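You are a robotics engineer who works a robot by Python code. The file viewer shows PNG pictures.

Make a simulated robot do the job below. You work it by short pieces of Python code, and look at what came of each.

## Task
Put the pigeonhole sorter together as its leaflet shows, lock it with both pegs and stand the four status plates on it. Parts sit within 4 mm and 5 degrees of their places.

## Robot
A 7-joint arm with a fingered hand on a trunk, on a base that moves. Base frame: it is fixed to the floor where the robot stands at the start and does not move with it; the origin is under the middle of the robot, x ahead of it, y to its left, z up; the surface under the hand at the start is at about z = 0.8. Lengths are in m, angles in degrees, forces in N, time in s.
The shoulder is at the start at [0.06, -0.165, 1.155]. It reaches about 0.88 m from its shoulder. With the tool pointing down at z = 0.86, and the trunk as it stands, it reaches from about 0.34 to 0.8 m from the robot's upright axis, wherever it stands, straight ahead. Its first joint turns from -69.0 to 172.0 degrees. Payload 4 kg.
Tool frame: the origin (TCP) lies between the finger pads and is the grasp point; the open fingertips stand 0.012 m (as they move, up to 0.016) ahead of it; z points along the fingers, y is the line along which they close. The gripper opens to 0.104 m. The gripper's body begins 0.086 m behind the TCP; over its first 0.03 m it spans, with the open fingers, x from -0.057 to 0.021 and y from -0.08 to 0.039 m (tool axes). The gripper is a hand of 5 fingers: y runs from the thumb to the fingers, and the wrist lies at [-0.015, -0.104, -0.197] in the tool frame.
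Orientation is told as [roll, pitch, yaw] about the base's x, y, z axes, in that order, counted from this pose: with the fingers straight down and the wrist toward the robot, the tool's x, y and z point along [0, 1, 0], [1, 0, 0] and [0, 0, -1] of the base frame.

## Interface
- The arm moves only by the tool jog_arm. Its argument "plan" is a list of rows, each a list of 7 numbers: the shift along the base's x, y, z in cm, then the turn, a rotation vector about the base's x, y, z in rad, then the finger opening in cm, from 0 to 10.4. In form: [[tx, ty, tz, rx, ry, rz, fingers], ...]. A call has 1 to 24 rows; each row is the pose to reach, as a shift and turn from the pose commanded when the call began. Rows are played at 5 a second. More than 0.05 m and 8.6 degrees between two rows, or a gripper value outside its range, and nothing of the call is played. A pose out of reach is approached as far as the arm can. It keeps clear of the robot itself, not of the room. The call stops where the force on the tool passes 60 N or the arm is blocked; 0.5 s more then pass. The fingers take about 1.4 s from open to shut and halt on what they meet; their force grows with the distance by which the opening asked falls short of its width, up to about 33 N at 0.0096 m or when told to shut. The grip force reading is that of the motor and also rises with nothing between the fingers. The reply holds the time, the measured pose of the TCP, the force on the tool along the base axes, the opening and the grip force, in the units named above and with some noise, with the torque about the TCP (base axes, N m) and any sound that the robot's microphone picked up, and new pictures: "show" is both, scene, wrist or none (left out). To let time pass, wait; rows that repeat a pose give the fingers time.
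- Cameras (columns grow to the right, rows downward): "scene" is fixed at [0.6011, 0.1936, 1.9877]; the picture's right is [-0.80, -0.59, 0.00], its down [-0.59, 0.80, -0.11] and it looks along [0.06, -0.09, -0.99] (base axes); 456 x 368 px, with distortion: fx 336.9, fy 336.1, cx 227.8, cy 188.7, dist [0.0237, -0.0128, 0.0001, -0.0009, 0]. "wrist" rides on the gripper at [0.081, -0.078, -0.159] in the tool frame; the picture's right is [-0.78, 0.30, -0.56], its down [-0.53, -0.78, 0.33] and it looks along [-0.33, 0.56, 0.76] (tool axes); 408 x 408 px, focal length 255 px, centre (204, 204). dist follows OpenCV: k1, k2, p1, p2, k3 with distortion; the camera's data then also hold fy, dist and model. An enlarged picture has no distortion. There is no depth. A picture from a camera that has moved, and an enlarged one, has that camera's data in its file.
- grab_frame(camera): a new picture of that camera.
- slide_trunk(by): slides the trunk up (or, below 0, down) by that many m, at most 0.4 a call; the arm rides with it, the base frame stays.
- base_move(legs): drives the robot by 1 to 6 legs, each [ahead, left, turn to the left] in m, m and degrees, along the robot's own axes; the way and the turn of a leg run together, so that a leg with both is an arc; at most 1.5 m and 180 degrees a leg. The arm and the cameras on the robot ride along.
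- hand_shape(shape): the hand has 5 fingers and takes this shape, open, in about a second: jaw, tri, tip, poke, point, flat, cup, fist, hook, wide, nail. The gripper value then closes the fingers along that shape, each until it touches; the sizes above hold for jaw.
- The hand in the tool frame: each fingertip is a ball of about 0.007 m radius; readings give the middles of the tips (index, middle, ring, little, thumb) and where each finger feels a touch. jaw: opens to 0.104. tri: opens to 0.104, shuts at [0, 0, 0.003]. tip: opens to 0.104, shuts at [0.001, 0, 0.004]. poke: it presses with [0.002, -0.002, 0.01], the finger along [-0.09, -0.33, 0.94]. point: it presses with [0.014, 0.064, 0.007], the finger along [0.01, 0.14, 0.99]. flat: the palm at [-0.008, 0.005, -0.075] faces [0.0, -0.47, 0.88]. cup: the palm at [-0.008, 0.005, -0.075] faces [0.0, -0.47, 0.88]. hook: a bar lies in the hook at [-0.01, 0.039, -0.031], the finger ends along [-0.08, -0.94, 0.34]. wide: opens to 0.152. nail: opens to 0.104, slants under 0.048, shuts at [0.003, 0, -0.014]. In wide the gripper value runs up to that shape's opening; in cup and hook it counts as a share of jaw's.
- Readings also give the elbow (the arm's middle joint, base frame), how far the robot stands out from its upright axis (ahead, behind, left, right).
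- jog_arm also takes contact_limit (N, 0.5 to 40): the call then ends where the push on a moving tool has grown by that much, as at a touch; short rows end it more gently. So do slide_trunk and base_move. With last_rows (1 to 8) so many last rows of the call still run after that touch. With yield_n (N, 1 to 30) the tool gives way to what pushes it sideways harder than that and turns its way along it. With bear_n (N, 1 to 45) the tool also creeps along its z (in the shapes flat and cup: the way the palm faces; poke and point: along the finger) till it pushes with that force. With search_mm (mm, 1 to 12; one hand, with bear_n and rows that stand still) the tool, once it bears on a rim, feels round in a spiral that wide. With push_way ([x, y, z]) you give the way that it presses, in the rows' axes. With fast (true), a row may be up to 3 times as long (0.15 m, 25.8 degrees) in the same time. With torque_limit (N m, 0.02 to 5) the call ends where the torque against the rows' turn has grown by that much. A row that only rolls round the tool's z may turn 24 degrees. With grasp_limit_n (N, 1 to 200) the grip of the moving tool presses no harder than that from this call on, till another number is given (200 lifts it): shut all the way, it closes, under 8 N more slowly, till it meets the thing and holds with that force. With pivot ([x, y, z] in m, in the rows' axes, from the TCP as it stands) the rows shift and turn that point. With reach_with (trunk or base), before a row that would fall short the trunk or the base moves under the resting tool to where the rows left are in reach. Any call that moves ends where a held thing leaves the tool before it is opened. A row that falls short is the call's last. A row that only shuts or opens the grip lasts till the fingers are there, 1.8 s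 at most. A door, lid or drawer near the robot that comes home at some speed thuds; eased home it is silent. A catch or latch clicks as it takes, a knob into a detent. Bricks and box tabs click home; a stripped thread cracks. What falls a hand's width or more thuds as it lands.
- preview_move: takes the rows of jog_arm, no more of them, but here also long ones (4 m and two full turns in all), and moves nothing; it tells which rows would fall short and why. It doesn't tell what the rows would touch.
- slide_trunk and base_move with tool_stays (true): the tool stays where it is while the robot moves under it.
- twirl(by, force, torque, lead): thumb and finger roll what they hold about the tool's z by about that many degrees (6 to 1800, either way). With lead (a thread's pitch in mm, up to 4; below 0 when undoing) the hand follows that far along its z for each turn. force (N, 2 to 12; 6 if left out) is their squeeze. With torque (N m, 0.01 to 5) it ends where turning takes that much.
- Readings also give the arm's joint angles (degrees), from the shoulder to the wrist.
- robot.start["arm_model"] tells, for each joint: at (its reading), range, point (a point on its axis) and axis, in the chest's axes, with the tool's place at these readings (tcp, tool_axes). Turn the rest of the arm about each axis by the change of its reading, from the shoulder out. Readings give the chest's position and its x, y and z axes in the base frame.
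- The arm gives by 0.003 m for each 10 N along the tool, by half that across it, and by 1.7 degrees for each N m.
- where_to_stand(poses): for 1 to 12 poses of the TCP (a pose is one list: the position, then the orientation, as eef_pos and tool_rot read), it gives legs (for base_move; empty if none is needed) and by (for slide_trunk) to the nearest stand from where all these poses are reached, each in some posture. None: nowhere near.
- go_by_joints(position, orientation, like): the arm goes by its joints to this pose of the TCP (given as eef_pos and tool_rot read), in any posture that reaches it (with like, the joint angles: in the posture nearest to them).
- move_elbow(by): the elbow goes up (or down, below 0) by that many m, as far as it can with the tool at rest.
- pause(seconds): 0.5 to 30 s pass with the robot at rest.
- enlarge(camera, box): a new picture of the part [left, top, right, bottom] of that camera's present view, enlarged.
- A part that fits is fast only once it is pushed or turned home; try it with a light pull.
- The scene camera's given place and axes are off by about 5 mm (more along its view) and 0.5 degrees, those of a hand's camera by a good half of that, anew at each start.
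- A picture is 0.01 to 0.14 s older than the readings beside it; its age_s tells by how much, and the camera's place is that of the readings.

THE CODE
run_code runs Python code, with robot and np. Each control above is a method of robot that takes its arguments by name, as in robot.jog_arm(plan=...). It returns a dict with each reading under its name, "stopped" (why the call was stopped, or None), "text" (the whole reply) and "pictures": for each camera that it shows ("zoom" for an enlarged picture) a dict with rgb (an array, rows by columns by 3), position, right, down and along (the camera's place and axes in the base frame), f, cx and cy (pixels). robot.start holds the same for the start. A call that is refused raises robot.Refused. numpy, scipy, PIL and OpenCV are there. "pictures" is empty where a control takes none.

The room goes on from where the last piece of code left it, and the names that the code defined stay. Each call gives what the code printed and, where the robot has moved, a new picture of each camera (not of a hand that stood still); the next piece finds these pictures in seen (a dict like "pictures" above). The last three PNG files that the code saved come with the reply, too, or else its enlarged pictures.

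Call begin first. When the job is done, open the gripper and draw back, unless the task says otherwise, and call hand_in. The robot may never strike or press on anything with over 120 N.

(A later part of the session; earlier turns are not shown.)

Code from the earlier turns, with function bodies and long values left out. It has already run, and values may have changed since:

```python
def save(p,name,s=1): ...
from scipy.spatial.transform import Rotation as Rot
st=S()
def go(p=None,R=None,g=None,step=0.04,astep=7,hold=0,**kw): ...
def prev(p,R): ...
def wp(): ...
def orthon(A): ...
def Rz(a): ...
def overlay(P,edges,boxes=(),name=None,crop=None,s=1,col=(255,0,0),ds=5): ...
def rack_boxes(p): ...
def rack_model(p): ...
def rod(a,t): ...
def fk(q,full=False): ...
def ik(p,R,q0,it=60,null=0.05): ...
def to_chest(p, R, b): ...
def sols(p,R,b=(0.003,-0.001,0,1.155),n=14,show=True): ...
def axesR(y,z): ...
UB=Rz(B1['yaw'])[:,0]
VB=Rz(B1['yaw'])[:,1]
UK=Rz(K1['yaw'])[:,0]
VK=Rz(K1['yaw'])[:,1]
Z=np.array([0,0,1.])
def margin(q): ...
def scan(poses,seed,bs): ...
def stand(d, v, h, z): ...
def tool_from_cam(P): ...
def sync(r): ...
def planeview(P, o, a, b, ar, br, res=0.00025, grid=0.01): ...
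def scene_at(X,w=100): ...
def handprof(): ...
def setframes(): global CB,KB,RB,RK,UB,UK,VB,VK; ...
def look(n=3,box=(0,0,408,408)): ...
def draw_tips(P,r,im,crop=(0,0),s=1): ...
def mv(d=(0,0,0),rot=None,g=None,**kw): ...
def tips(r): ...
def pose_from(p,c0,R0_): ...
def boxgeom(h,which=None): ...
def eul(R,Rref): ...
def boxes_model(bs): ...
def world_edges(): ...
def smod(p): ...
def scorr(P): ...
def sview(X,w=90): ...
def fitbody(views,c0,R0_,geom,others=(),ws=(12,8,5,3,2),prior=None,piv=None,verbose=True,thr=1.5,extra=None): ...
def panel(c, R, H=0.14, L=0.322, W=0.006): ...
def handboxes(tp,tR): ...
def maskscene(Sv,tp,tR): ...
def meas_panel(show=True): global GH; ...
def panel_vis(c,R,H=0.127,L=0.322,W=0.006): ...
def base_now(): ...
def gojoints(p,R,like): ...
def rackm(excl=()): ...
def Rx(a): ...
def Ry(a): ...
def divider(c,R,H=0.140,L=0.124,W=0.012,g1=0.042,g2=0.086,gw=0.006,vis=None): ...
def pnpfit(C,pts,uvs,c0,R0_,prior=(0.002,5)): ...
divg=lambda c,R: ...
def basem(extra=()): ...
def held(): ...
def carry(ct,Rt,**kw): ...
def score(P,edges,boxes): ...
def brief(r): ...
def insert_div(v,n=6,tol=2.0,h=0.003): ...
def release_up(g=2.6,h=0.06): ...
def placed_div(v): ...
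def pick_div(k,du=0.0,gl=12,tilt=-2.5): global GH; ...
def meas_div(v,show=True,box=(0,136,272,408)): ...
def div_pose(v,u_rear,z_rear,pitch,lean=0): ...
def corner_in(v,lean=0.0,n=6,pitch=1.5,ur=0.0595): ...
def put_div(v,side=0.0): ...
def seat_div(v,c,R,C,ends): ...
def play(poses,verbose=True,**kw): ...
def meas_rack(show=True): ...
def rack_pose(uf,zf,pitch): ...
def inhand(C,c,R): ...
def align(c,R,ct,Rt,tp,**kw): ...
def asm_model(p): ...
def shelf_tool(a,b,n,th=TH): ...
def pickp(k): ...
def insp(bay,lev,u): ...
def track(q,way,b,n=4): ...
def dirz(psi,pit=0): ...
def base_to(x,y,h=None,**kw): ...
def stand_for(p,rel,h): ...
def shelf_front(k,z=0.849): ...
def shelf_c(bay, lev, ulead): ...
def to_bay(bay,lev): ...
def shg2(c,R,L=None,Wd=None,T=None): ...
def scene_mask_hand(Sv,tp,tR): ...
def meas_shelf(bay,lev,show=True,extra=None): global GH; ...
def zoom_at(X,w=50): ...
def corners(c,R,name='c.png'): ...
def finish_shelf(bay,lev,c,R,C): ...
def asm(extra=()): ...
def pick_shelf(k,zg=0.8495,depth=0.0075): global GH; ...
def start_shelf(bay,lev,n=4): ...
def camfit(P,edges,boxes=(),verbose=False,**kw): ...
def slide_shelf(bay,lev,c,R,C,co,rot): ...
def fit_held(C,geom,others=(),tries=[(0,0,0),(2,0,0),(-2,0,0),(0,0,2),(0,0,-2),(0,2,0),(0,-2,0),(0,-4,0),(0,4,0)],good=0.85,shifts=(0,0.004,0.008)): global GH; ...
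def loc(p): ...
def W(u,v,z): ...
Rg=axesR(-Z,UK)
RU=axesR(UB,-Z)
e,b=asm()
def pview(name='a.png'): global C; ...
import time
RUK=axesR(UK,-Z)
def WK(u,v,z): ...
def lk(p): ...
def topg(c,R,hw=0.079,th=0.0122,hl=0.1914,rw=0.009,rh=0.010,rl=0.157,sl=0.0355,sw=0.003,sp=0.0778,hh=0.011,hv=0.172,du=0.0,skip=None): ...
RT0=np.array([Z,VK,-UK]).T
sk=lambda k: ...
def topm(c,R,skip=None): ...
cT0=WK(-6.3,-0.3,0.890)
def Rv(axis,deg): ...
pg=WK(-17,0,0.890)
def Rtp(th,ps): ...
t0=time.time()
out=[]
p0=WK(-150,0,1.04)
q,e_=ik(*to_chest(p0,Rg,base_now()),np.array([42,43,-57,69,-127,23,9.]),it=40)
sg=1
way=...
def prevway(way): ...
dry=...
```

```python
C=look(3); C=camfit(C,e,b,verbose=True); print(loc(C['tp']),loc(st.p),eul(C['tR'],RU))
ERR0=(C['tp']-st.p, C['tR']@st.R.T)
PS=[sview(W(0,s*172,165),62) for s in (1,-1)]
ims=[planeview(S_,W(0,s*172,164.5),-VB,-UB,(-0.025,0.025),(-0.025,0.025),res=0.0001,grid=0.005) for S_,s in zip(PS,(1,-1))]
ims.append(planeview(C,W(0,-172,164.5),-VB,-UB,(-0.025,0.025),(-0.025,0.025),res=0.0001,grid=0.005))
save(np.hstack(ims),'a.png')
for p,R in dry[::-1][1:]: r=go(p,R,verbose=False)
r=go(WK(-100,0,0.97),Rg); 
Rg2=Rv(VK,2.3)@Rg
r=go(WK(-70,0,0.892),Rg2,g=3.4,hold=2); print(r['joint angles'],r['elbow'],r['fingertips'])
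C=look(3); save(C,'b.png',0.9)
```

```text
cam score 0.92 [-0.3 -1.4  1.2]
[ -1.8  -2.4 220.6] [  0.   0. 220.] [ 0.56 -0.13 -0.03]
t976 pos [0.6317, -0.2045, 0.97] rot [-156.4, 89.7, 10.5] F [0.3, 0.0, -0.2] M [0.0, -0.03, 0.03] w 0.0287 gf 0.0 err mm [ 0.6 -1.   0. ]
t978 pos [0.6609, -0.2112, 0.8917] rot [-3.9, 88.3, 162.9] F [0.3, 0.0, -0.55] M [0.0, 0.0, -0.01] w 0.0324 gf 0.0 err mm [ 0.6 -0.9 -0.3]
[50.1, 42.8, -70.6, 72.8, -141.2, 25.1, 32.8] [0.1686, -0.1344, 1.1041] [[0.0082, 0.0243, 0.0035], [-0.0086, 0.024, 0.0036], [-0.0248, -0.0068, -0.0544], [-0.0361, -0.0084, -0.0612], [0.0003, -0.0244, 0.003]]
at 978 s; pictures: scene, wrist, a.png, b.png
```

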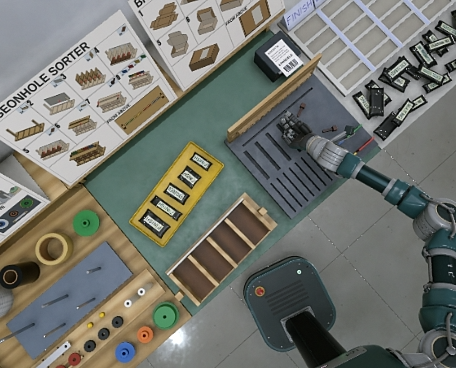

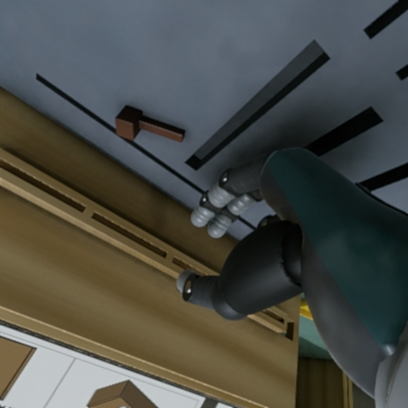

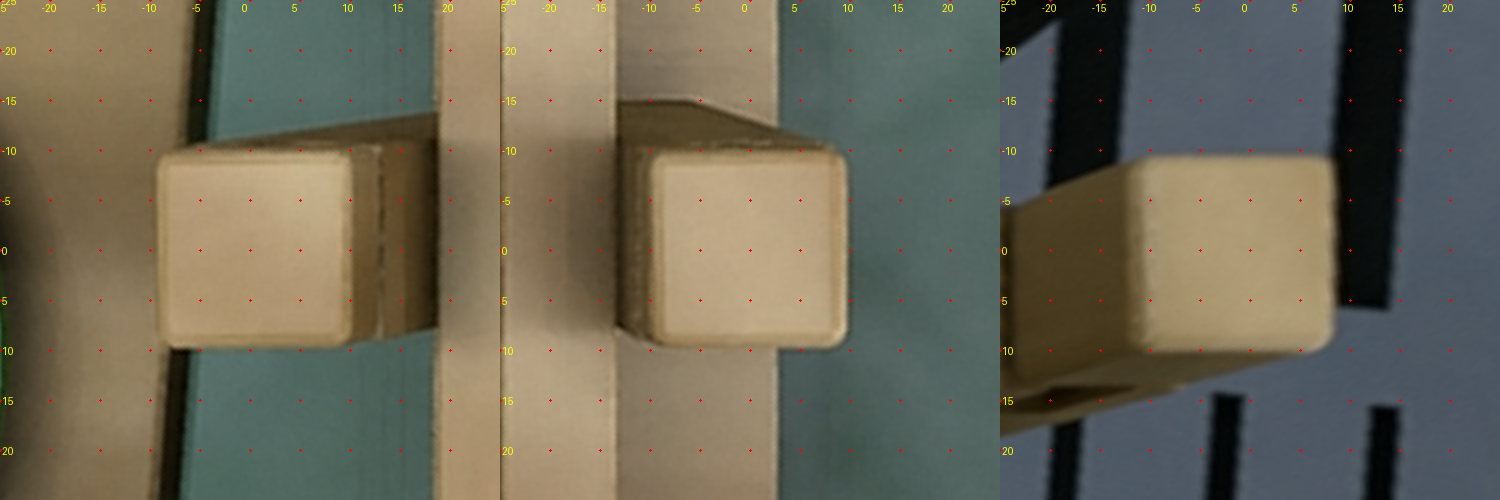

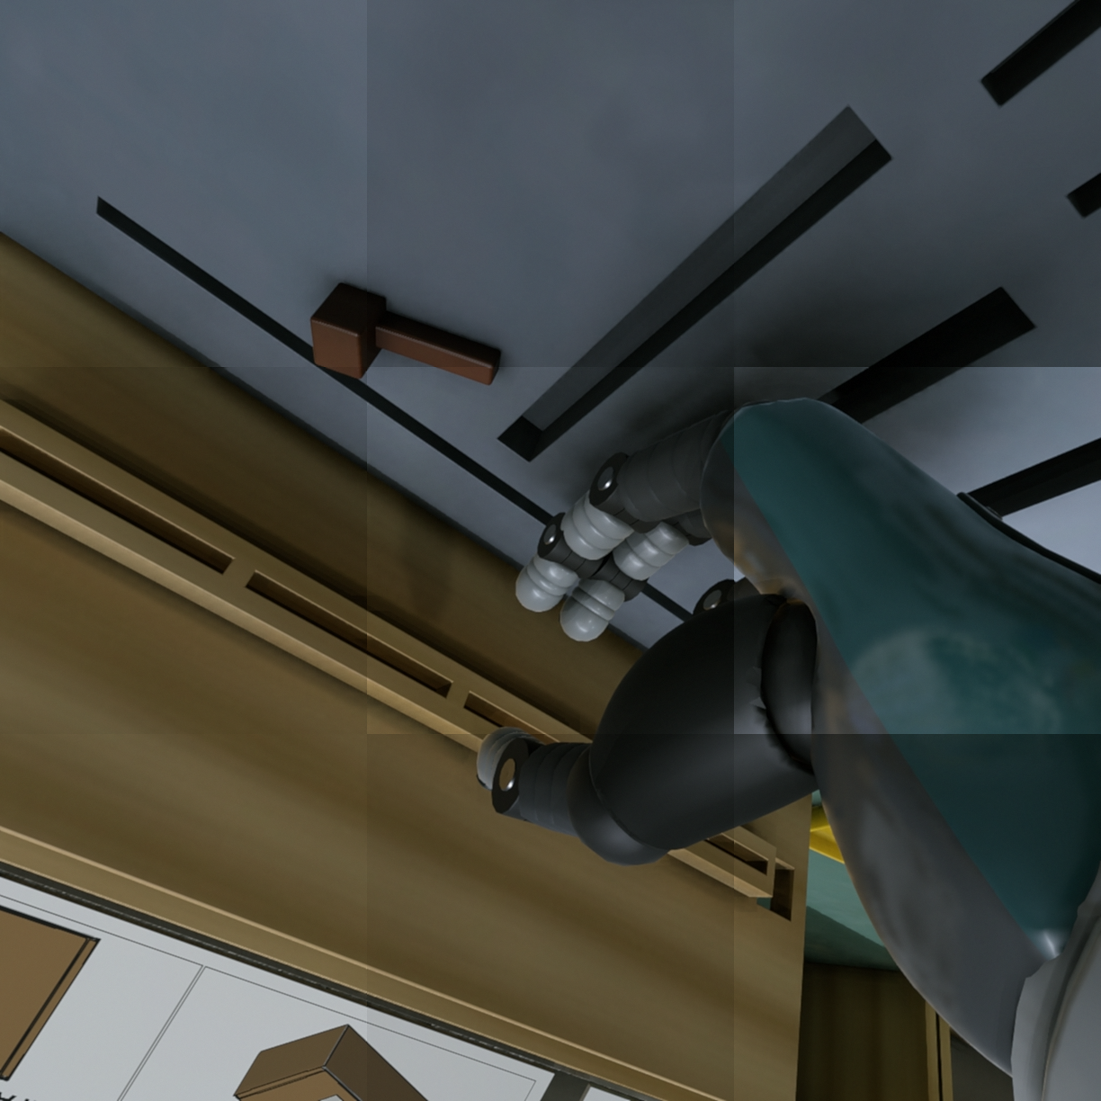

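```python
def fit_top(C,c0,R0_,skip=None,others=(),pr=(0.003,1.5),verbose=False):
    c,R=fitbody([C],c0,R0_,lambda c,R:topm(c,R,skip),others,prior=dict(x=pr[0],y=pr[0],z=pr[0],a=pr[1],b=pr[1],c=pr[1]),ws=(10,6,4,3,2),verbose=verbose)
    ee,bb=topm(c,R,skip); print('sc %.2f'%score(C,ee,bb+list(others)),end=' ')
    return c,R
def tips_in(C,c,R,r=None):
    r=r or st.last
    return [((R.T@(C['tp']+C['tR']@np.array(r['fingertips'][k])-c))*1000).round(1) for k in (0,1,4)]
c_,R_=fit_top(C,cT0,RT0,sk,verbose=True); print(lk(c_),eul(R_,RT0),tips_in(C,c_,R_))
# tool wanted: z=-n, y=-u, pitched 1.5 deg
Rt=Rv(R_[:,1],1.5)@axesR(-R_[:,0],-R_[:,2]); pt=c_+R_[:,2]*0.028
r=align(C['tp'],C['tR'],pt,Rt,C['tp'],g=2.9,hold=2)
C=look(3); c_,R_=fit_top(C,c_,R_,sk,verbose=True); print(lk(c_),eul(R_,RT0),tips_in(C,c_,R_))
overlay(C,*topm(c_,R_,sk),'a.png',s=0.9);
```

```text
n 551 med 0.23 x=-0.0022(0.0003) y=-0.0016(0.0002) z=-0.0002(0.0001) a=-0.3258(0.1080) b=-0.9699(0.4304) c=-0.0964(0.0827)
sc 0.76 [ -8.   -2.4 889.8] [-0.1  -1.02  0.1 ] [array([-19.5,  -6.7,  59.7]), array([-19.2,  10.1,  59.6]), array([29.2,  1.1, 57.8])]
t979 pos [0.693, -0.2206, 0.8877] rot [5.3, 89.3, 172.1] F [0.28, -0.26, -0.03] M [0.0, 0.01, -0.01] w 0.0285 gf 0.1 err mm [-0.1 -1.   0.1]
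n 481 med 0.15 x=0.0011(0.0002) y=0.0001(0.0002) z=-0.0003(0.0000) a=-0.0867(0.0979) b=-0.3256(0.3783) c=0.1741(0.0791)
sc 0.86 [ -7.   -2.  889.5] [ 0.08 -1.36  0.11] [array([-21.9,  -8.2,  26.4]), array([-20.9,   8.6,  26.5]), array([23. , -0.4, 24.9])]
at 979 s; pictures: scene, wrist, a.png
```

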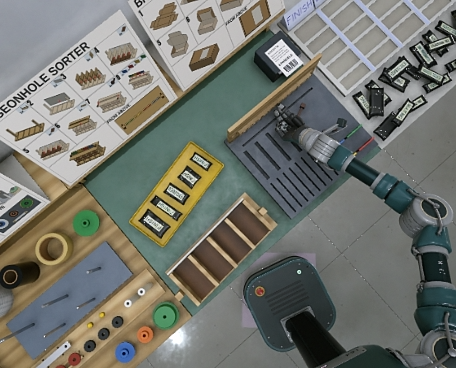

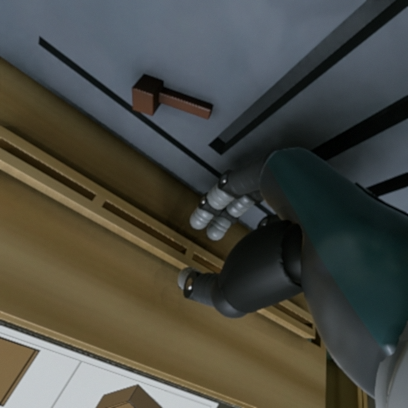

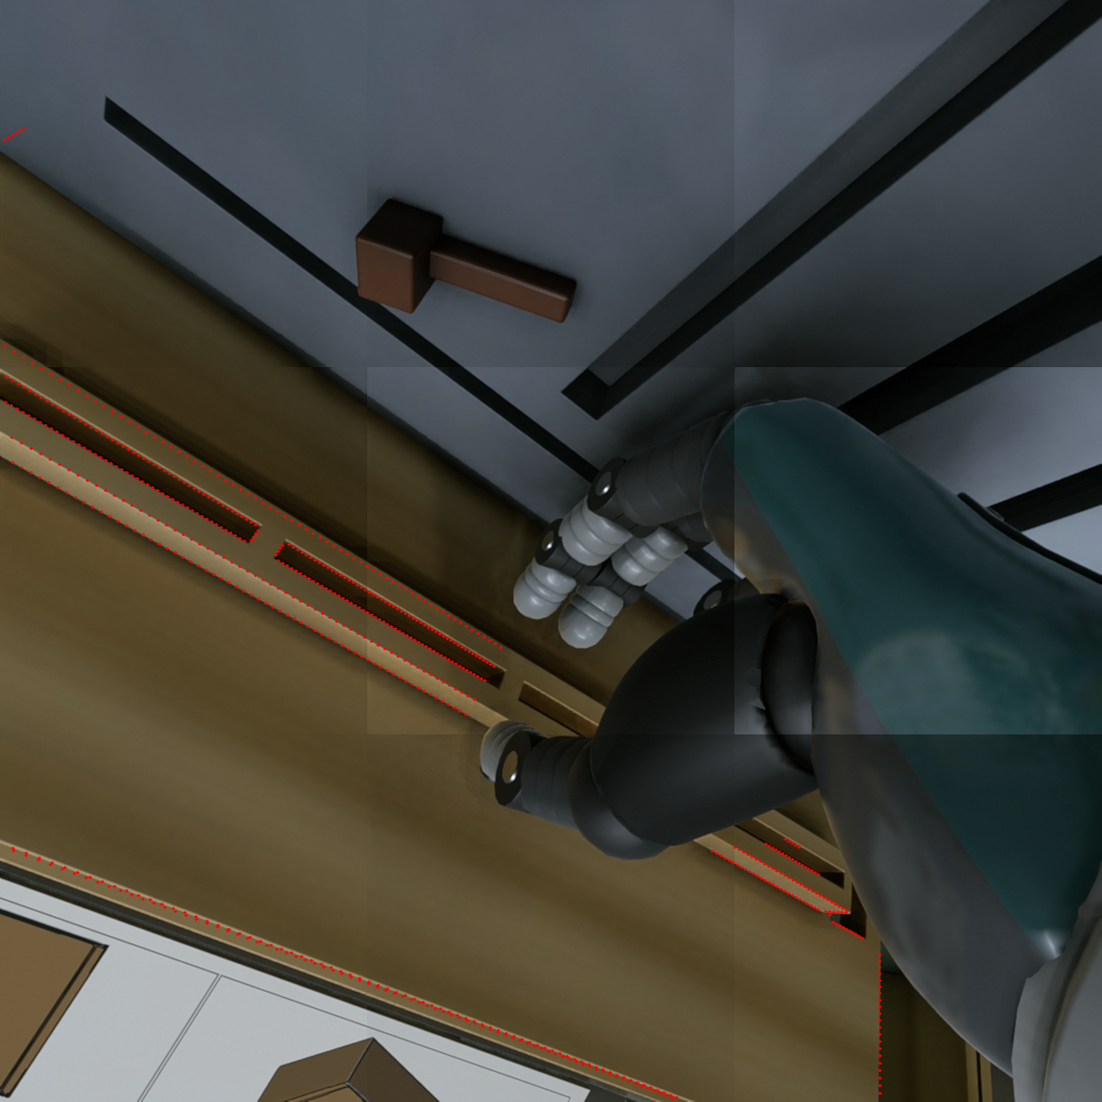

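```python
r=mv(UK*0.0195+Z*0.0,step=0.003,contact_limit=3,hold=2); print(r['text'])
C=look(3); c_,R_=fit_top(C,c_,RT0,sk,verbose=True,pr=(0.002,0.7)); print(lk(c_),eul(R_,RT0),tips_in(C,c_,R_))
overlay(C,*topm(c_,R_,sk),'a.png',crop=(300,400,1000,1100),s=1.4);
```

```text
t981 pos [0.7114, -0.2243, 0.8867] rot [6.2, 89.2, 173.0] F [-0.02, -0.14, -0.23] M [0.0, -0.01, -0.01] w 0.0285 gf 0.0 err mm [-0.7 -0.3 -0.9]
t: 981.0
eef_pos: [0.7114, -0.2243, 0.8867]
tool_rot: [6.2, 89.2, 173.0]
wrist_force: [0.1, 0.7, -0.2]
mean force: [-0.02, -0.14, -0.23]
moment: [0.0, -0.01, -0.01]
grip_width: 0.0285
grip_force: 0.0
shape: tri
fingertips: [[0.008, 0.0226, 0.0033], [-0.0088, 0.0215, 0.0031], [-0.0248, -0.0068, -0.0544], [-0.0376, -0.0082, -0.0612], [0.0002, -0.0224, 0.0031]]
touch: [-, -, -, -, [0.0032, -0.0262, 0.0121]]
joint angles: [56.1, 33.6, -75.2, 56.1, -129.7, 19.5, 22.2]
elbow: [0.2266, -0.1125, 1.1096]
joints allow a turn about the tool's z of: [0.0, -20.0]
trunk travel left (down, up): [-0.764, 0.146]
robot x, y, heading: [0.1175, 0.3296, -27.9]
stands out: [0.804, 0.24, 0.24, 0.41]
chest position: [0.1175, 0.3232, 1.2684]
chest axes: [[0.8822, -0.4708, -0.003], [0.4708, 0.8822, 0.0027], [0.0014, -0.0038, 1.0]]
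n 406 med 0.19 x=0.0031(0.0002) y=-0.0001(0.0002) z=-0.0000(0.0000) a=-0.1180(0.1067) b=-0.4471(0.4075) c=-0.1356(0.1271)
sc 0.84 [ -3.9  -1.4 889.5] [-0.14 -0.46  0.01] [array([-23.5,  -8. ,   8.8]), array([-22.4,   8.8,   9. ]), array([21.5, -0.1,  8.1])]
at 981 s; pictures: scene, wrist, a.png
```

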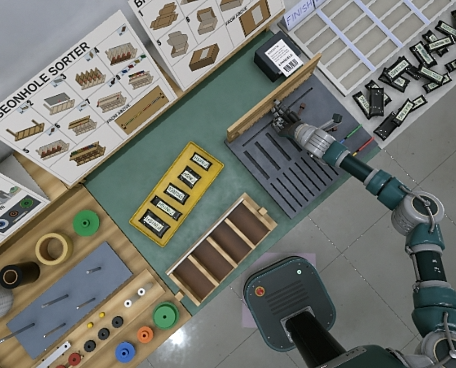

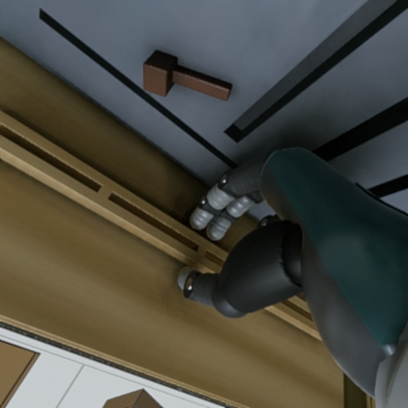

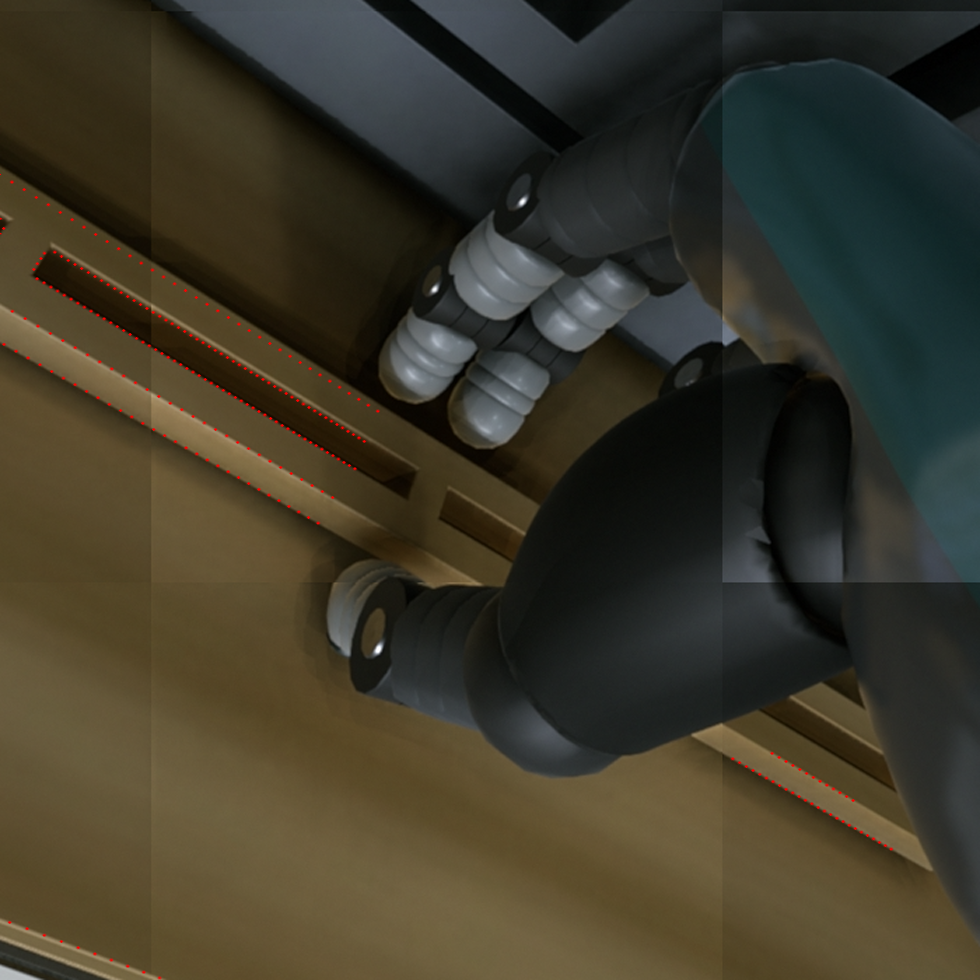

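```python
r=mv(Z*0.0008)
r=go(g=0,grasp_limit_n=25,hold=4); print(r['fingertips'],r['touch'])
for k in range(3):
    r=robot.pause(seconds=1.0); st.last=r; print(r['grip_width'],r['grip_force'],r['mean force'],[r['fingertips'][i] for i in (0,1,4)],r['touch'])
C=look(3); c_,R_=fit_top(C,c_,Rv(VK,2)@RT0,sk,verbose=True,pr=(0.002,1.5)); print(lk(c_),eul(R_,RT0),tips_in(C,c_,R_))
overlay(C,*topm(c_,R_,sk),'a.png',crop=(300,400,1000,1100),s=1.4);
```

```text
t982 pos [0.7122, -0.2238, 0.8874] rot [6.0, 89.2, 172.7] F [0.0, -0.2, -0.1] M [-0.01, -0.01, -0.03] w 0.0283 gf 0.1 err mm [ 0.1  0.2 -1. ]
t983 pos [0.7118, -0.2241, 0.8876] rot [4.2, 89.2, 171.1] F [-0.48, 0.07, 0.26] M [-0.01, -0.04, -0.01] w 0.0136 gf 25.1 err mm [-0.3 -0.1 -0.8]
[[0.0081, 0.0141, 0.0038], [-0.0079, 0.0135, 0.0037], [-0.0243, -0.0075, -0.0636], [-0.036, -0.0075, -0.0679], [-0.0003, -0.0148, 0.0037]] [[0.0078, 0.0098, 0.004], [-0.0071, 0.0098, 0.0047], None, None, [-0.0002, -0.0096, 0.0035]]
0.0136 25.1 [-0.57, -0.12, 0.81] [[0.0081, 0.0141, 0.0038], [-0.0079, 0.0135, 0.0037], [-0.0003, -0.0148, 0.0037]] [[0.0088, 0.0098, 0.004], [-0.008, 0.01, 0.0044], None, None, [-0.0001, -0.0096, 0.003]]
0.0136 25.1 [-0.27, 0.17, 1.11] [[0.0081, 0.0141, 0.0038], [-0.0079, 0.0135, 0.0037], [-0.0003, -0.0148, 0.0037]] [[0.0074, 0.0099, 0.0038], [-0.0078, 0.0091, 0.0041], None, None, [-0.0002, -0.0096, 0.0027]]
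0.0136 24.9 [-0.42, 0.35, 1.06] [[0.0081, 0.0141, 0.0038], [-0.0079, 0.0135, 0.0037], [-0.0003, -0.0148, 0.0037]] [[0.0082, 0.0099, 0.0042], [-0.0079, 0.0104, 0.0044], None, None, [0.0004, -0.0099, 0.0032]]
n 481 med 0.24 x=-0.0016(0.0002) y=0.0014(0.0002) z=-0.0004(0.0000) a=-0.4803(0.0643) b=-1.8617(0.2352) c=-0.0224(0.0605)
sc 0.86 [ -5.8  -0.4 889.1] [-0.02  0.08  0.05] [array([-14.7,  -8.6,   5.9]), array([-14.1,   7.4,   5.9]), array([14.2, -0.2,  5.6])]
at 986 s; pictures: scene, wrist, a.png
```

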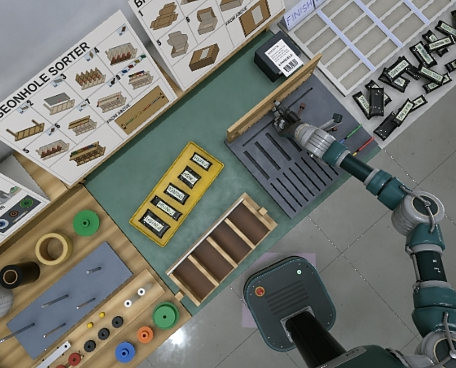

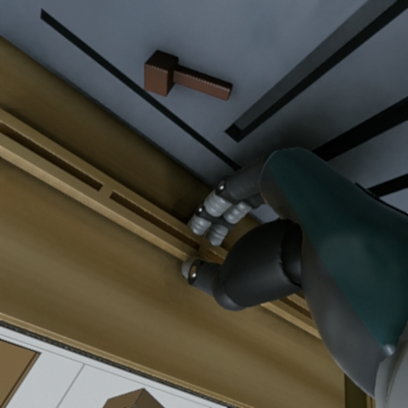

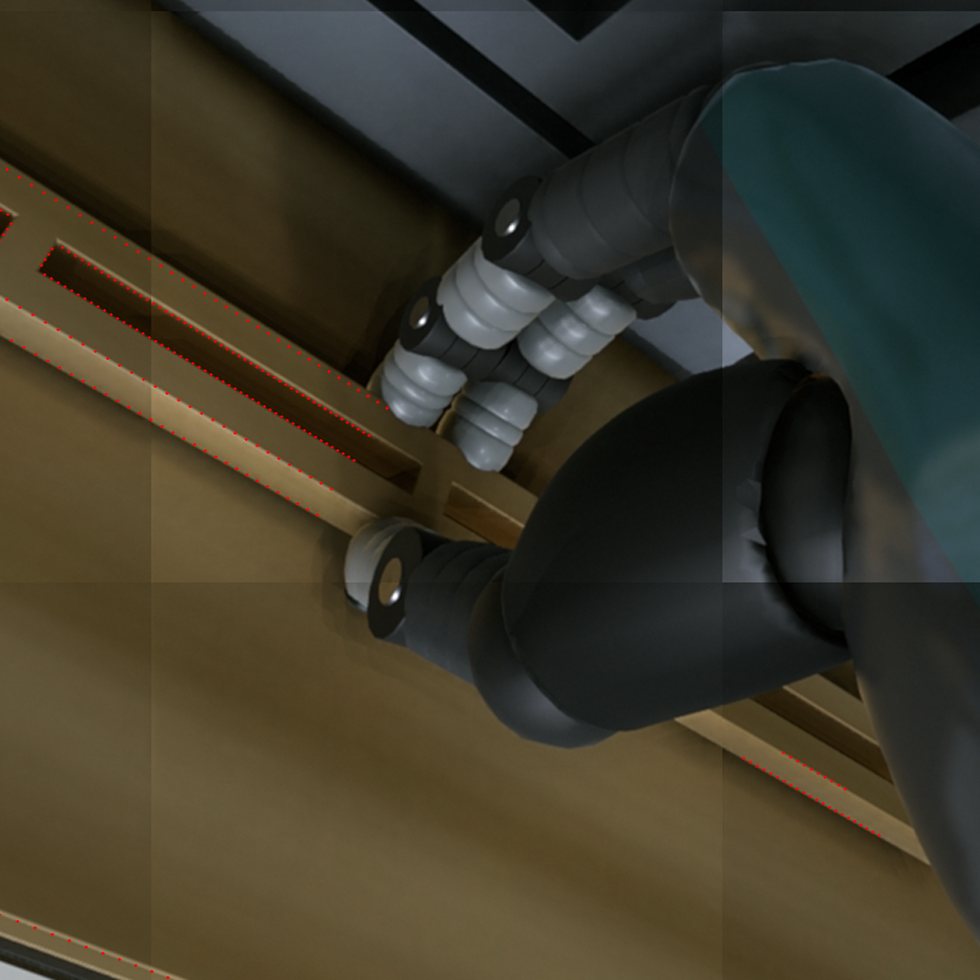

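```python
GH=inhand(C,c_,R_); print((GH[0]*1000).round(1))
pv=WK(-6,0,0.818); p_0,R_0=st.p.copy(),st.R.copy()
for a in (1,2,3,4,5,6):
    dR=Rv(VK,-a); r=go(pv+dR@(p_0-pv),dR@R_0,hold=3,verbose=False)
    F=np.array(r['mean force']); print(a,(F@UK).round(2),F[2],np.array(r['moment'])@VK,r['grip_width'],[r['fingertips'][i][2] for i in (0,1,4)],r['stopped'])
    if F@UK>4.5: break
for k in range(3):
    r=robot.pause(seconds=2.0); st.last=r; print(np.array(r['mean force'])@UK,r['grip_width'],r['grip_force'],r['touch'])
C=look(3); c_,R_=fit_top(C,C['tp']+C['tR']@GH[0],C['tR']@GH[1],sk,verbose=True,pr=(0.002,1.5)); print(lk(c_),eul(R_,RT0),tips_in(C,c_,R_))
```

```text
[-0.5 -0.7  9.5]
1 0.05 -0.13 -0.006798967562954166 0.0136 [0.0038, 0.0037, 0.0031] None
2 0.7 -0.02 0.04349186109791748 0.0135 [0.0043, 0.0037, 0.0031] None
3 0.76 -0.1 0.02468676699999158 0.0135 [0.0043, 0.0037, 0.0031] None
4 1.02 0.19 0.057764310153873934 0.0135 [0.0043, 0.0041, 0.0031] None
5 2.11 -0.37 0.025604061660880067 0.0132 [0.0039, 0.0039, 0.0026] None
6 4.97 -0.02 0.08245107715386552 0.0134 [0.0039, 0.0039, 0.0026] None
4.8058781190008295 0.0134 25.3 [[0.0108, 0.0098, 0.0044], [-0.0078, 0.0101, 0.0049], None, None, [0.0014, -0.0106, 0.0029]]
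4.771883281186059 0.0134 24.3 [[0.0097, 0.01, 0.0035], [-0.0078, 0.0102, 0.0044], None, None, [0.0004, -0.0096, 0.0028]]
4.740208594154747 0.0133 25.5 [[0.0093, 0.0104, 0.004], [-0.0078, 0.0101, 0.0036], None, None, [0.0012, -0.0101, 0.003]]
n 382 med 0.32 x=-0.0007(0.0004) y=-0.0004(0.0002) z=-0.0007(0.0000) a=0.9611(0.1249) b=3.8366(0.5134) c=0.0678(0.0894)
sc 0.80 [-13.4  -0.8 889.7] [ 0.16 -2.02 -0.11] [array([-13.9,  -9.4,   3.9]), array([-15.3,   8.8,   4. ]), array([13.3, -1.5,  7. ])]
at 998 s; pictures: scene, wrist, 2451_zoom.png, 2452_zoom.png, 2453_zoom.png
```

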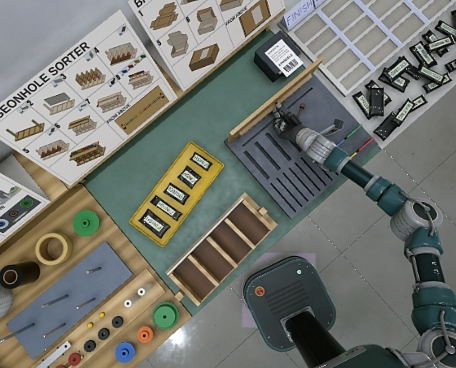

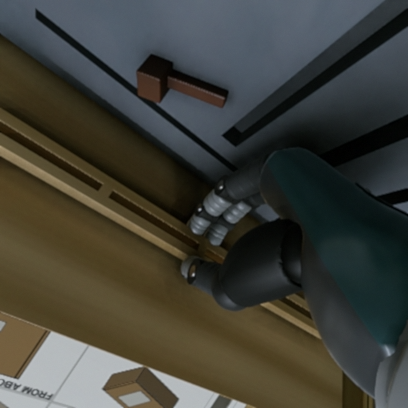

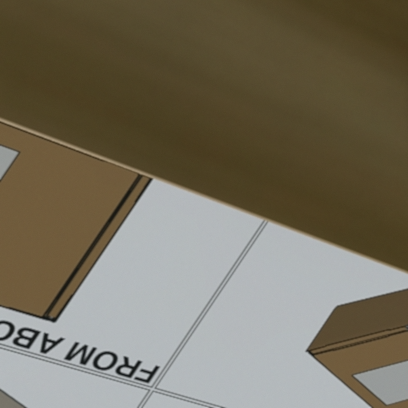

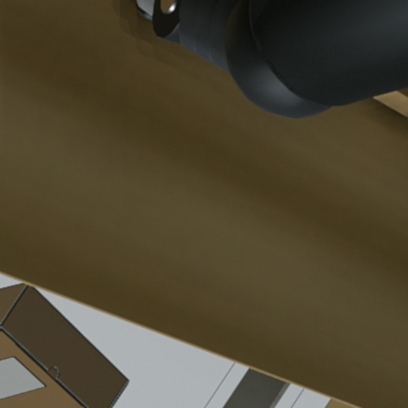

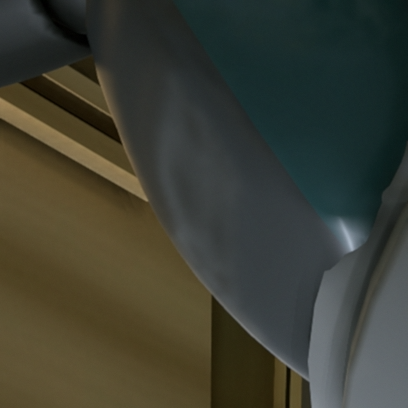

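```python
for a in (4,2,0.5):
    dR=Rv(VK,-a); r=go(pv+dR@(p_0-pv),dR@R_0,verbose=False)
r=mv(Z*0.008,step=0.002,hold=3)
print(r['mean force'],r['moment'],r['touch'])
r=mv(Z*0.020,step=0.003,hold=4)
print(r['mean force'],r['moment'],r['touch'],r['fingertips'])
C=look(3); c_,R_=fit_top(C,C['tp']+C['tR']@GH[0],C['tR']@GH[1],verbose=True,pr=(0.002,3)); print(lk(c_),eul(R_,RT0),tips_in(C,c_,R_))
overlay(C,*topm(c_,R_),'a.png',s=0.9);
```

```text
t1001 pos [0.7118, -0.2255, 0.8965] rot [23.6, 89.7, -169.4] F [0.52, -0.05, -5.28] M [0.03, 0.05, 0.01] w 0.0135 gf 25.2 err mm [ 0.3 -1.7  0.2]
[0.52, -0.05, -5.28] [0.03, 0.05, 0.01] [[0.0101, 0.0101, 0.0046], [-0.008, 0.0105, 0.0038], None, None, [0.0009, -0.0096, 0.0031]]
t1004 pos [0.7109, -0.224, 0.9161] rot [24.4, 89.5, -168.9] F [0.21, -0.03, -5.18] M [0.04, 0.11, -0.01] w 0.0134 gf 25.2 err mm [-0.6 -0.2 -0.2]
[0.21, -0.03, -5.18] [0.04, 0.11, -0.01] [[0.0098, 0.0099, 0.0038], [-0.0079, 0.0095, 0.0034], None, None, [0.001, -0.01, 0.0028]] [[0.0098, 0.0142, 0.0035], [-0.0089, 0.015, 0.0039], [-0.0251, -0.0035, -0.0653], [-0.0361, -0.0051, -0.0705], [0.0015, -0.0137, 0.0026]]
n 476 med 0.23 x=-0.0004(0.0001) y=-0.0007(0.0002) z=-0.0005(0.0001) a=0.2072(0.0517) b=1.8671(0.0739) c=-0.4351(0.0637)
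sc 0.84 [ -6.4  -1.9 917.7] [-0.37  1.57  0.26] [array([-14.5,  -9.5,   5.4]), array([-15.3,   9.2,   5.1]), array([13.4, -1.3,  6.9])]
at 1004 s; pictures: scene, wrist, a.png
```

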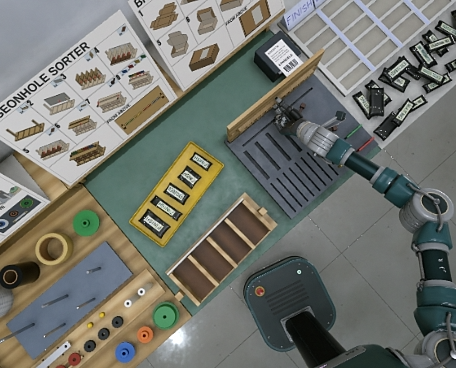

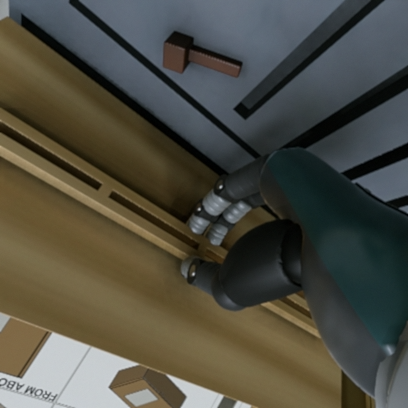

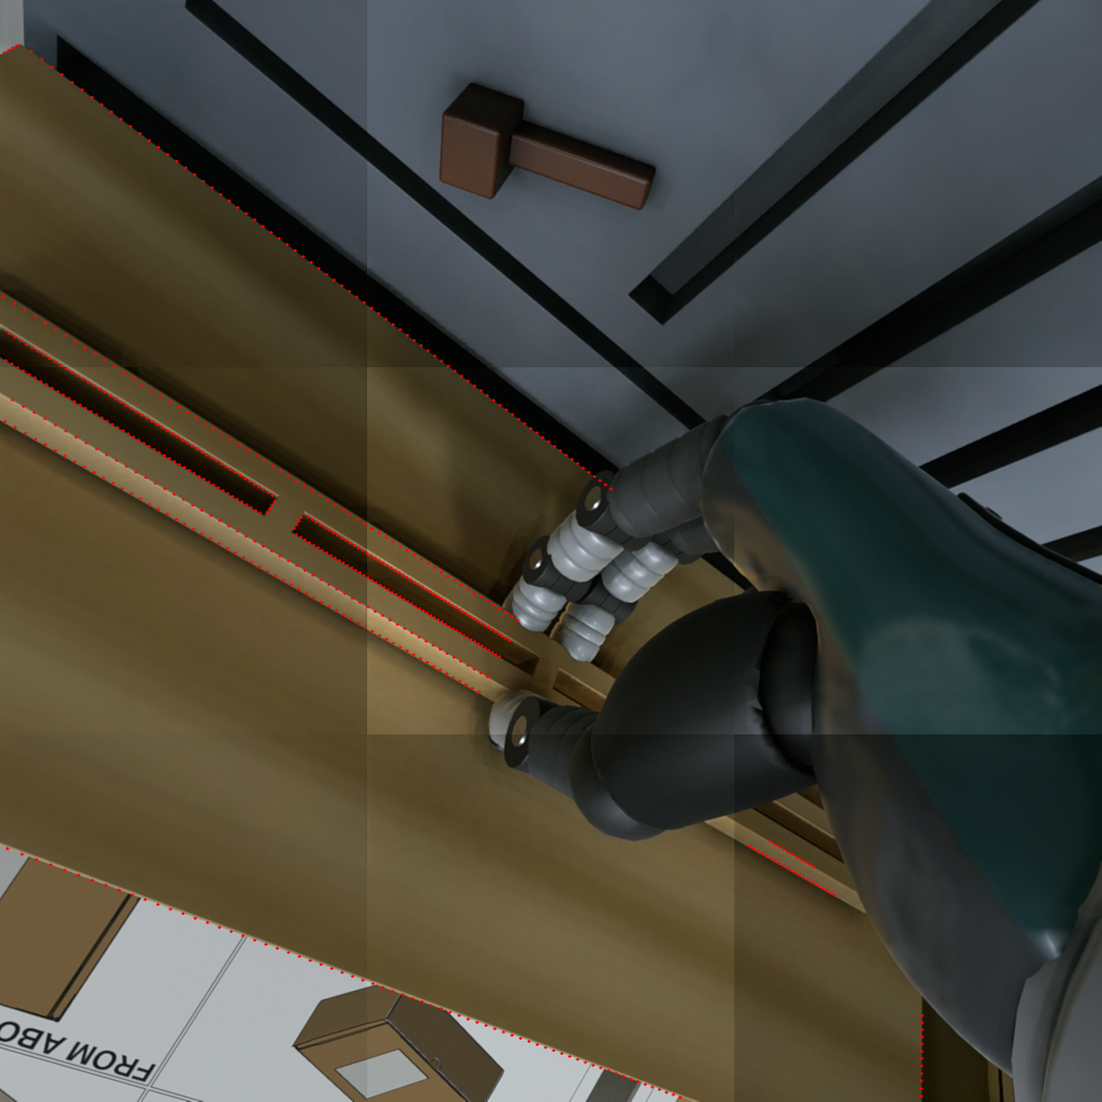

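```python
GH=inhand(C,c_,R_); GH0=GH
def chk(name=None,others=()):
    global C,c_,R_,GH
    C=look(3); c_,R_=fit_top(C,C['tp']+C['tR']@GH[0],orthon(C['tR']@GH[1]),pr=(0.002,3),others=others); GH=inhand(C,c_,R_)
    print('GH',(GH[0]*1000).round(1),eul(GH[1],GH0[1]),tips_in(C,c_,R_))
    if name: overlay(C,*topm(c_,R_),name,s=0.9)
    return max(t[2] for t in tips_in(C,c_,R_))
r=mv(Z*0.012,step=0.004)
r=go(WK(-70,10,0.935),Rtp(30,0),step=0.006,astep=2,hold=2); chk()
if chk()<9:
    r=go(WK(-130,35,0.935),Rtp(60,35),step=0.006,astep=2,hold=2); print(r['joint angles'],r['touch']); chk('a.png')
```

```text
t1005 pos [0.7122, -0.2245, 0.9281] rot [25.5, 89.6, -167.8] F [-0.1, -0.2, -5.7] M [0.07, 0.08, -0.01] w 0.0134 gf 25.4 err mm [ 0.7 -0.7 -0.2]
t1008 pos [0.6619, -0.2018, 0.9363] rot [-0.2, 60.3, 166.7] F [-0.13, 0.59, -5.15] M [0.02, 0.09, -0.02] w 0.0134 gf 25.2 err mm [-0.6 -1.2  1.3]
sc 0.87 GH [ 0.5 -0.2  9.5] [-0.48  0.32 -0.28] [array([-14.5,  -9.4,   5.5]), array([-15.3,   9.3,   5.3]), array([13.3, -1.1,  7.2])]
sc 0.87 GH [ 0.5 -0.2  9.5] [-0.48  0.32 -0.28] [array([-14.5,  -9.4,   5.5]), array([-15.3,   9.3,   5.3]), array([13.3, -1.1,  7.2])]
t1014 pos [0.6096, -0.1635, 0.9344] rot [0.0, 30.2, -158.1] F [0.28, -0.11, -4.95] M [-0.03, 0.0, -0.01] w 0.0112 gf 25.4 err mm [-0.2 -0.8 -0.6]
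[78.1, 31.0, -86.8, 58.3, -100.0, 88.3, -22.1] [[0.01, 0.0079, 0.0039], [-0.0083, 0.0088, 0.0038], None, None, [0.0013, -0.0108, 0.0027]]
sc 0.33 GH [0.9 1.  8.9] [ 1.03 -0.54 -0.27] [array([-10.8,  -9.5,   6.2]), array([-11.2,   8.9,   4.9]), array([16.7, -0. ,  5.7])]
at 1014 s; pictures: scene, wrist, a.png
```

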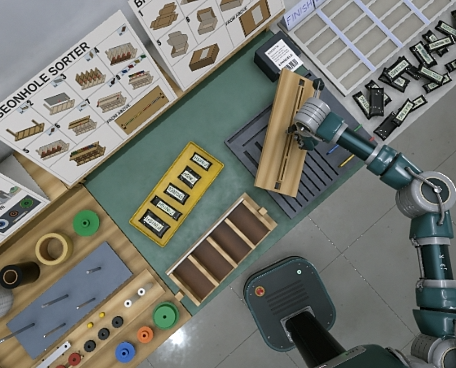

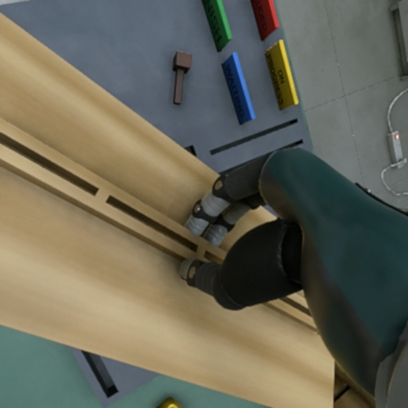

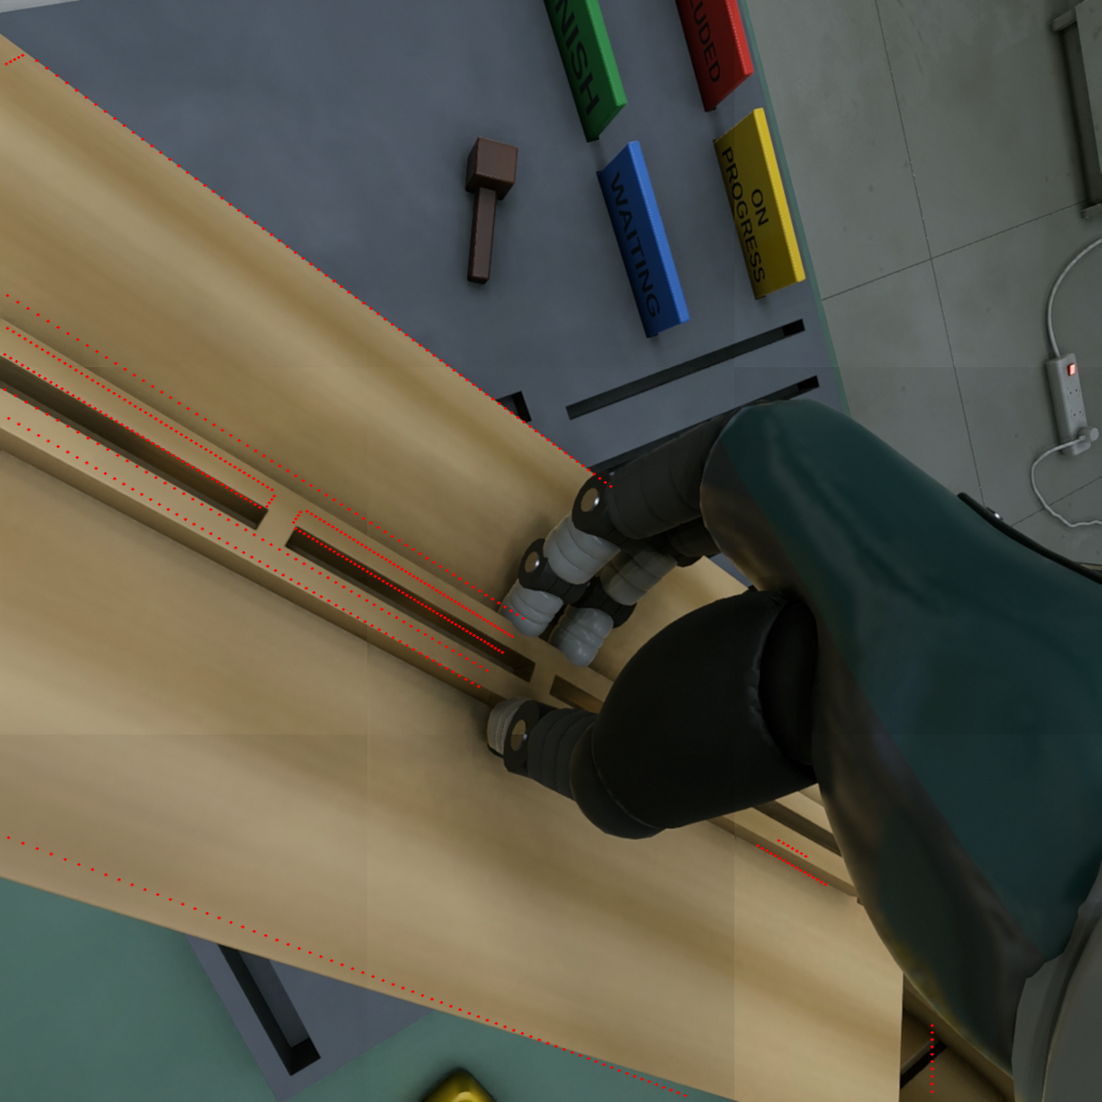

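```python
def fit_top_ms(C,GHx,good=0.8):
    c0=C['tp']+C['tR']@GHx[0]; R0_=orthon(C['tR']@GHx[1]); best=None
    for sh,a in [(0,(0,0,0)),(0,(0,0,2)),(0,(0,0,-2)),(0,(0,3,0)),(0,(0,-3,0)),(0,(2,0,0)),(0,(-2,0,0)),(0.002,(0,3,2)),(0.002,(0,-3,2)),(0.002,(0,3,-2)),(0.002,(0,-3,-2))]:
        dR=R0_@Rot.from_rotvec(np.radians(a)).as_matrix()@R0_.T
        c,R=fitbody([C],c0+C['tR'][:,2]*sh,dR@R0_,lambda c,R:topm(c,R),prior=dict(x=0.003,y=0.003,z=0.003,a=4,b=4,c=4),ws=(14,8,5,3,2),verbose=False)
        s=score(C,*topm(c,R))
        if best is None or s>best[0]: best=(s,c,R)
        if s>good: break
    print('sc %.2f'%best[0],end=' '); return best[1],best[2]
def chk(name=None,new=True):
    global C,c_,R_,GH
    if new: C=look(3)
    c_,R_=fit_top_ms(C,GH); GH=inhand(C,c_,R_)
    print('GH',(GH[0]*1000).round(1),eul(GH[1],GH0[1]),tips_in(C,c_,R_))
    if name: overlay(C,*topm(c_,R_),name,s=0.9)
    return max(t[2] for t in tips_in(C,c_,R_))
chk('a.png',new=False); print(st.last['fingertips'])
```

```text
sc 0.82 GH [ 0.6 -1.2 10.5] [-1.82  2.37  2.25] [array([-13.7,  -9.5,   6.6]), array([-13.3,   8.9,   6.2]), array([14.1, -1.3,  7.9])]
[[0.0104, 0.0117, 0.0027], [-0.008, 0.0121, 0.0038], [-0.0251, -0.0035, -0.0653], [-0.0361, -0.0051, -0.0705], [0.001, -0.0158, 0.0034]]
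at 1014 s; pictures: a.png
```

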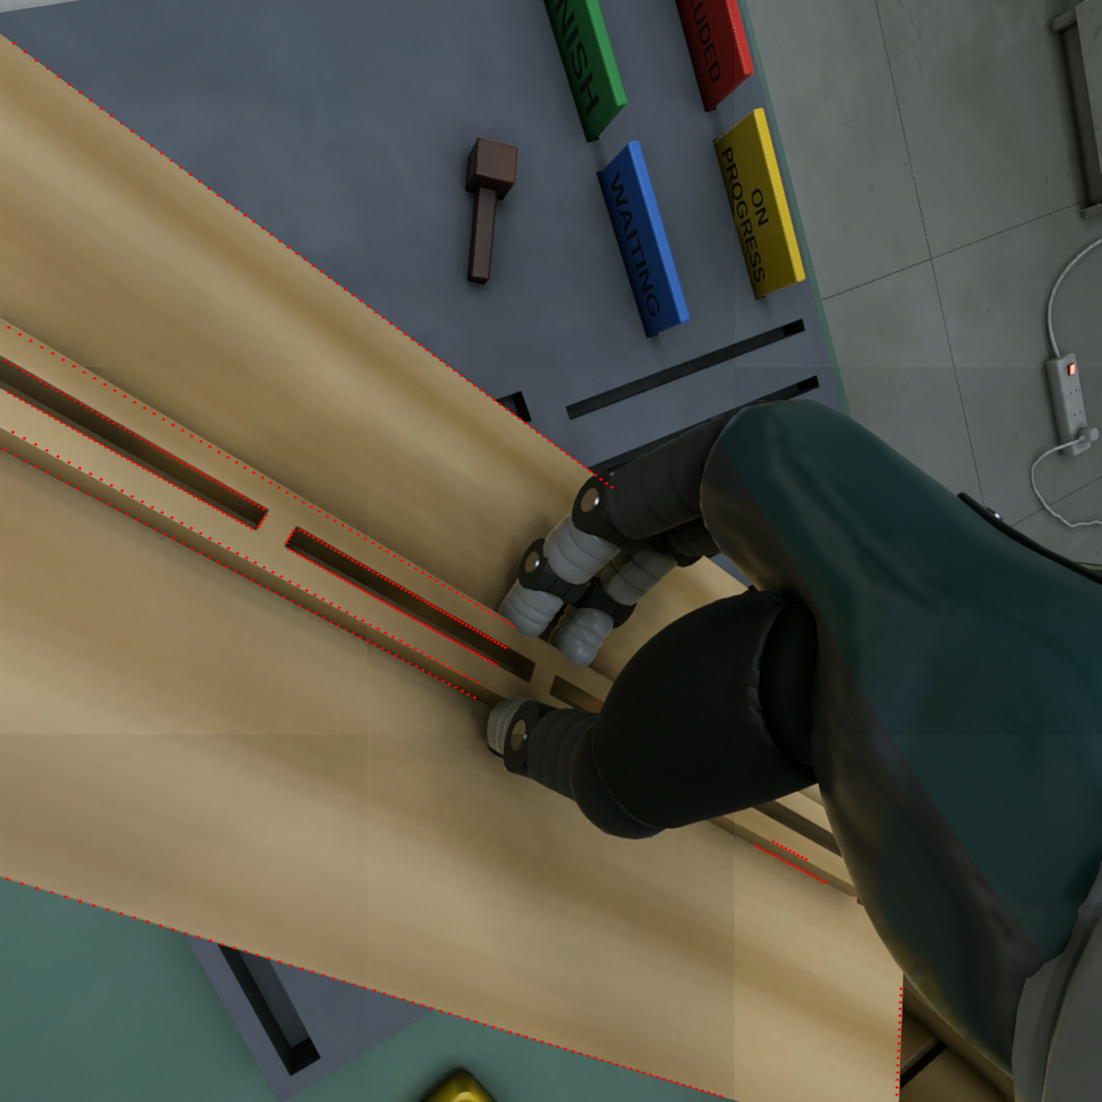

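```python
r=go(WK(-185,62,0.915),Rtp(90,90),step=0.006,astep=2.5,hold=1); print(r['joint angles'],r['touch']); chk()
print(lk(c_),R_[:,2].round(3))
r=go(WK(-185,68,0.875),step=0.005,hold=2); chk('a.png'); print(lk(c_),R_[:,2].round(3))
```

```text
t1020 pos [0.5624, -0.1242, 0.9143] rot [0.2, 0.3, -103.3] F [0.3, 0.1, -5.0] M [-0.02, -0.03, 0.0] w 0.0115 gf 25.0 err mm [ 0.1 -0.3 -0.7]
[83.0, 29.4, -106.1, 80.2, -121.6, 93.6, -48.2] [[0.0093, 0.0087, 0.0033], [-0.0086, 0.0093, 0.0042], None, None, [0.0006, -0.0103, 0.0028]]
sc 0.81 GH [ 0.6 -1.6 10.5] [-1.56  1.65  0.94] [array([-15. ,  -9.3,   6.3]), array([-13.8,   8.7,   6.3]), array([13.9, -0.9,  7.7])]
[-184.8   64.   904.4] [-0.022  0.049  0.999]
t1022 pos [0.5633, -0.1179, 0.8736] rot [0.2, 0.3, -103.3] F [0.11, 0.08, -5.16] M [0.0, -0.02, 0.02] w 0.0115 gf 25.5 err mm [-0.4  0.1 -1.4]
sc 0.84 GH [ 0.8 -1.5 10.5] [-2.01  1.61  0.49] [array([-14.9,  -9.3,   6.3]), array([-13.8,   8.7,   6.4]), array([13.9, -0.7,  7.8])]
[-184.8   70.2  863.4] [-0.032  0.05   0.998]
at 1022 s; pictures: scene, wrist, a.png
```

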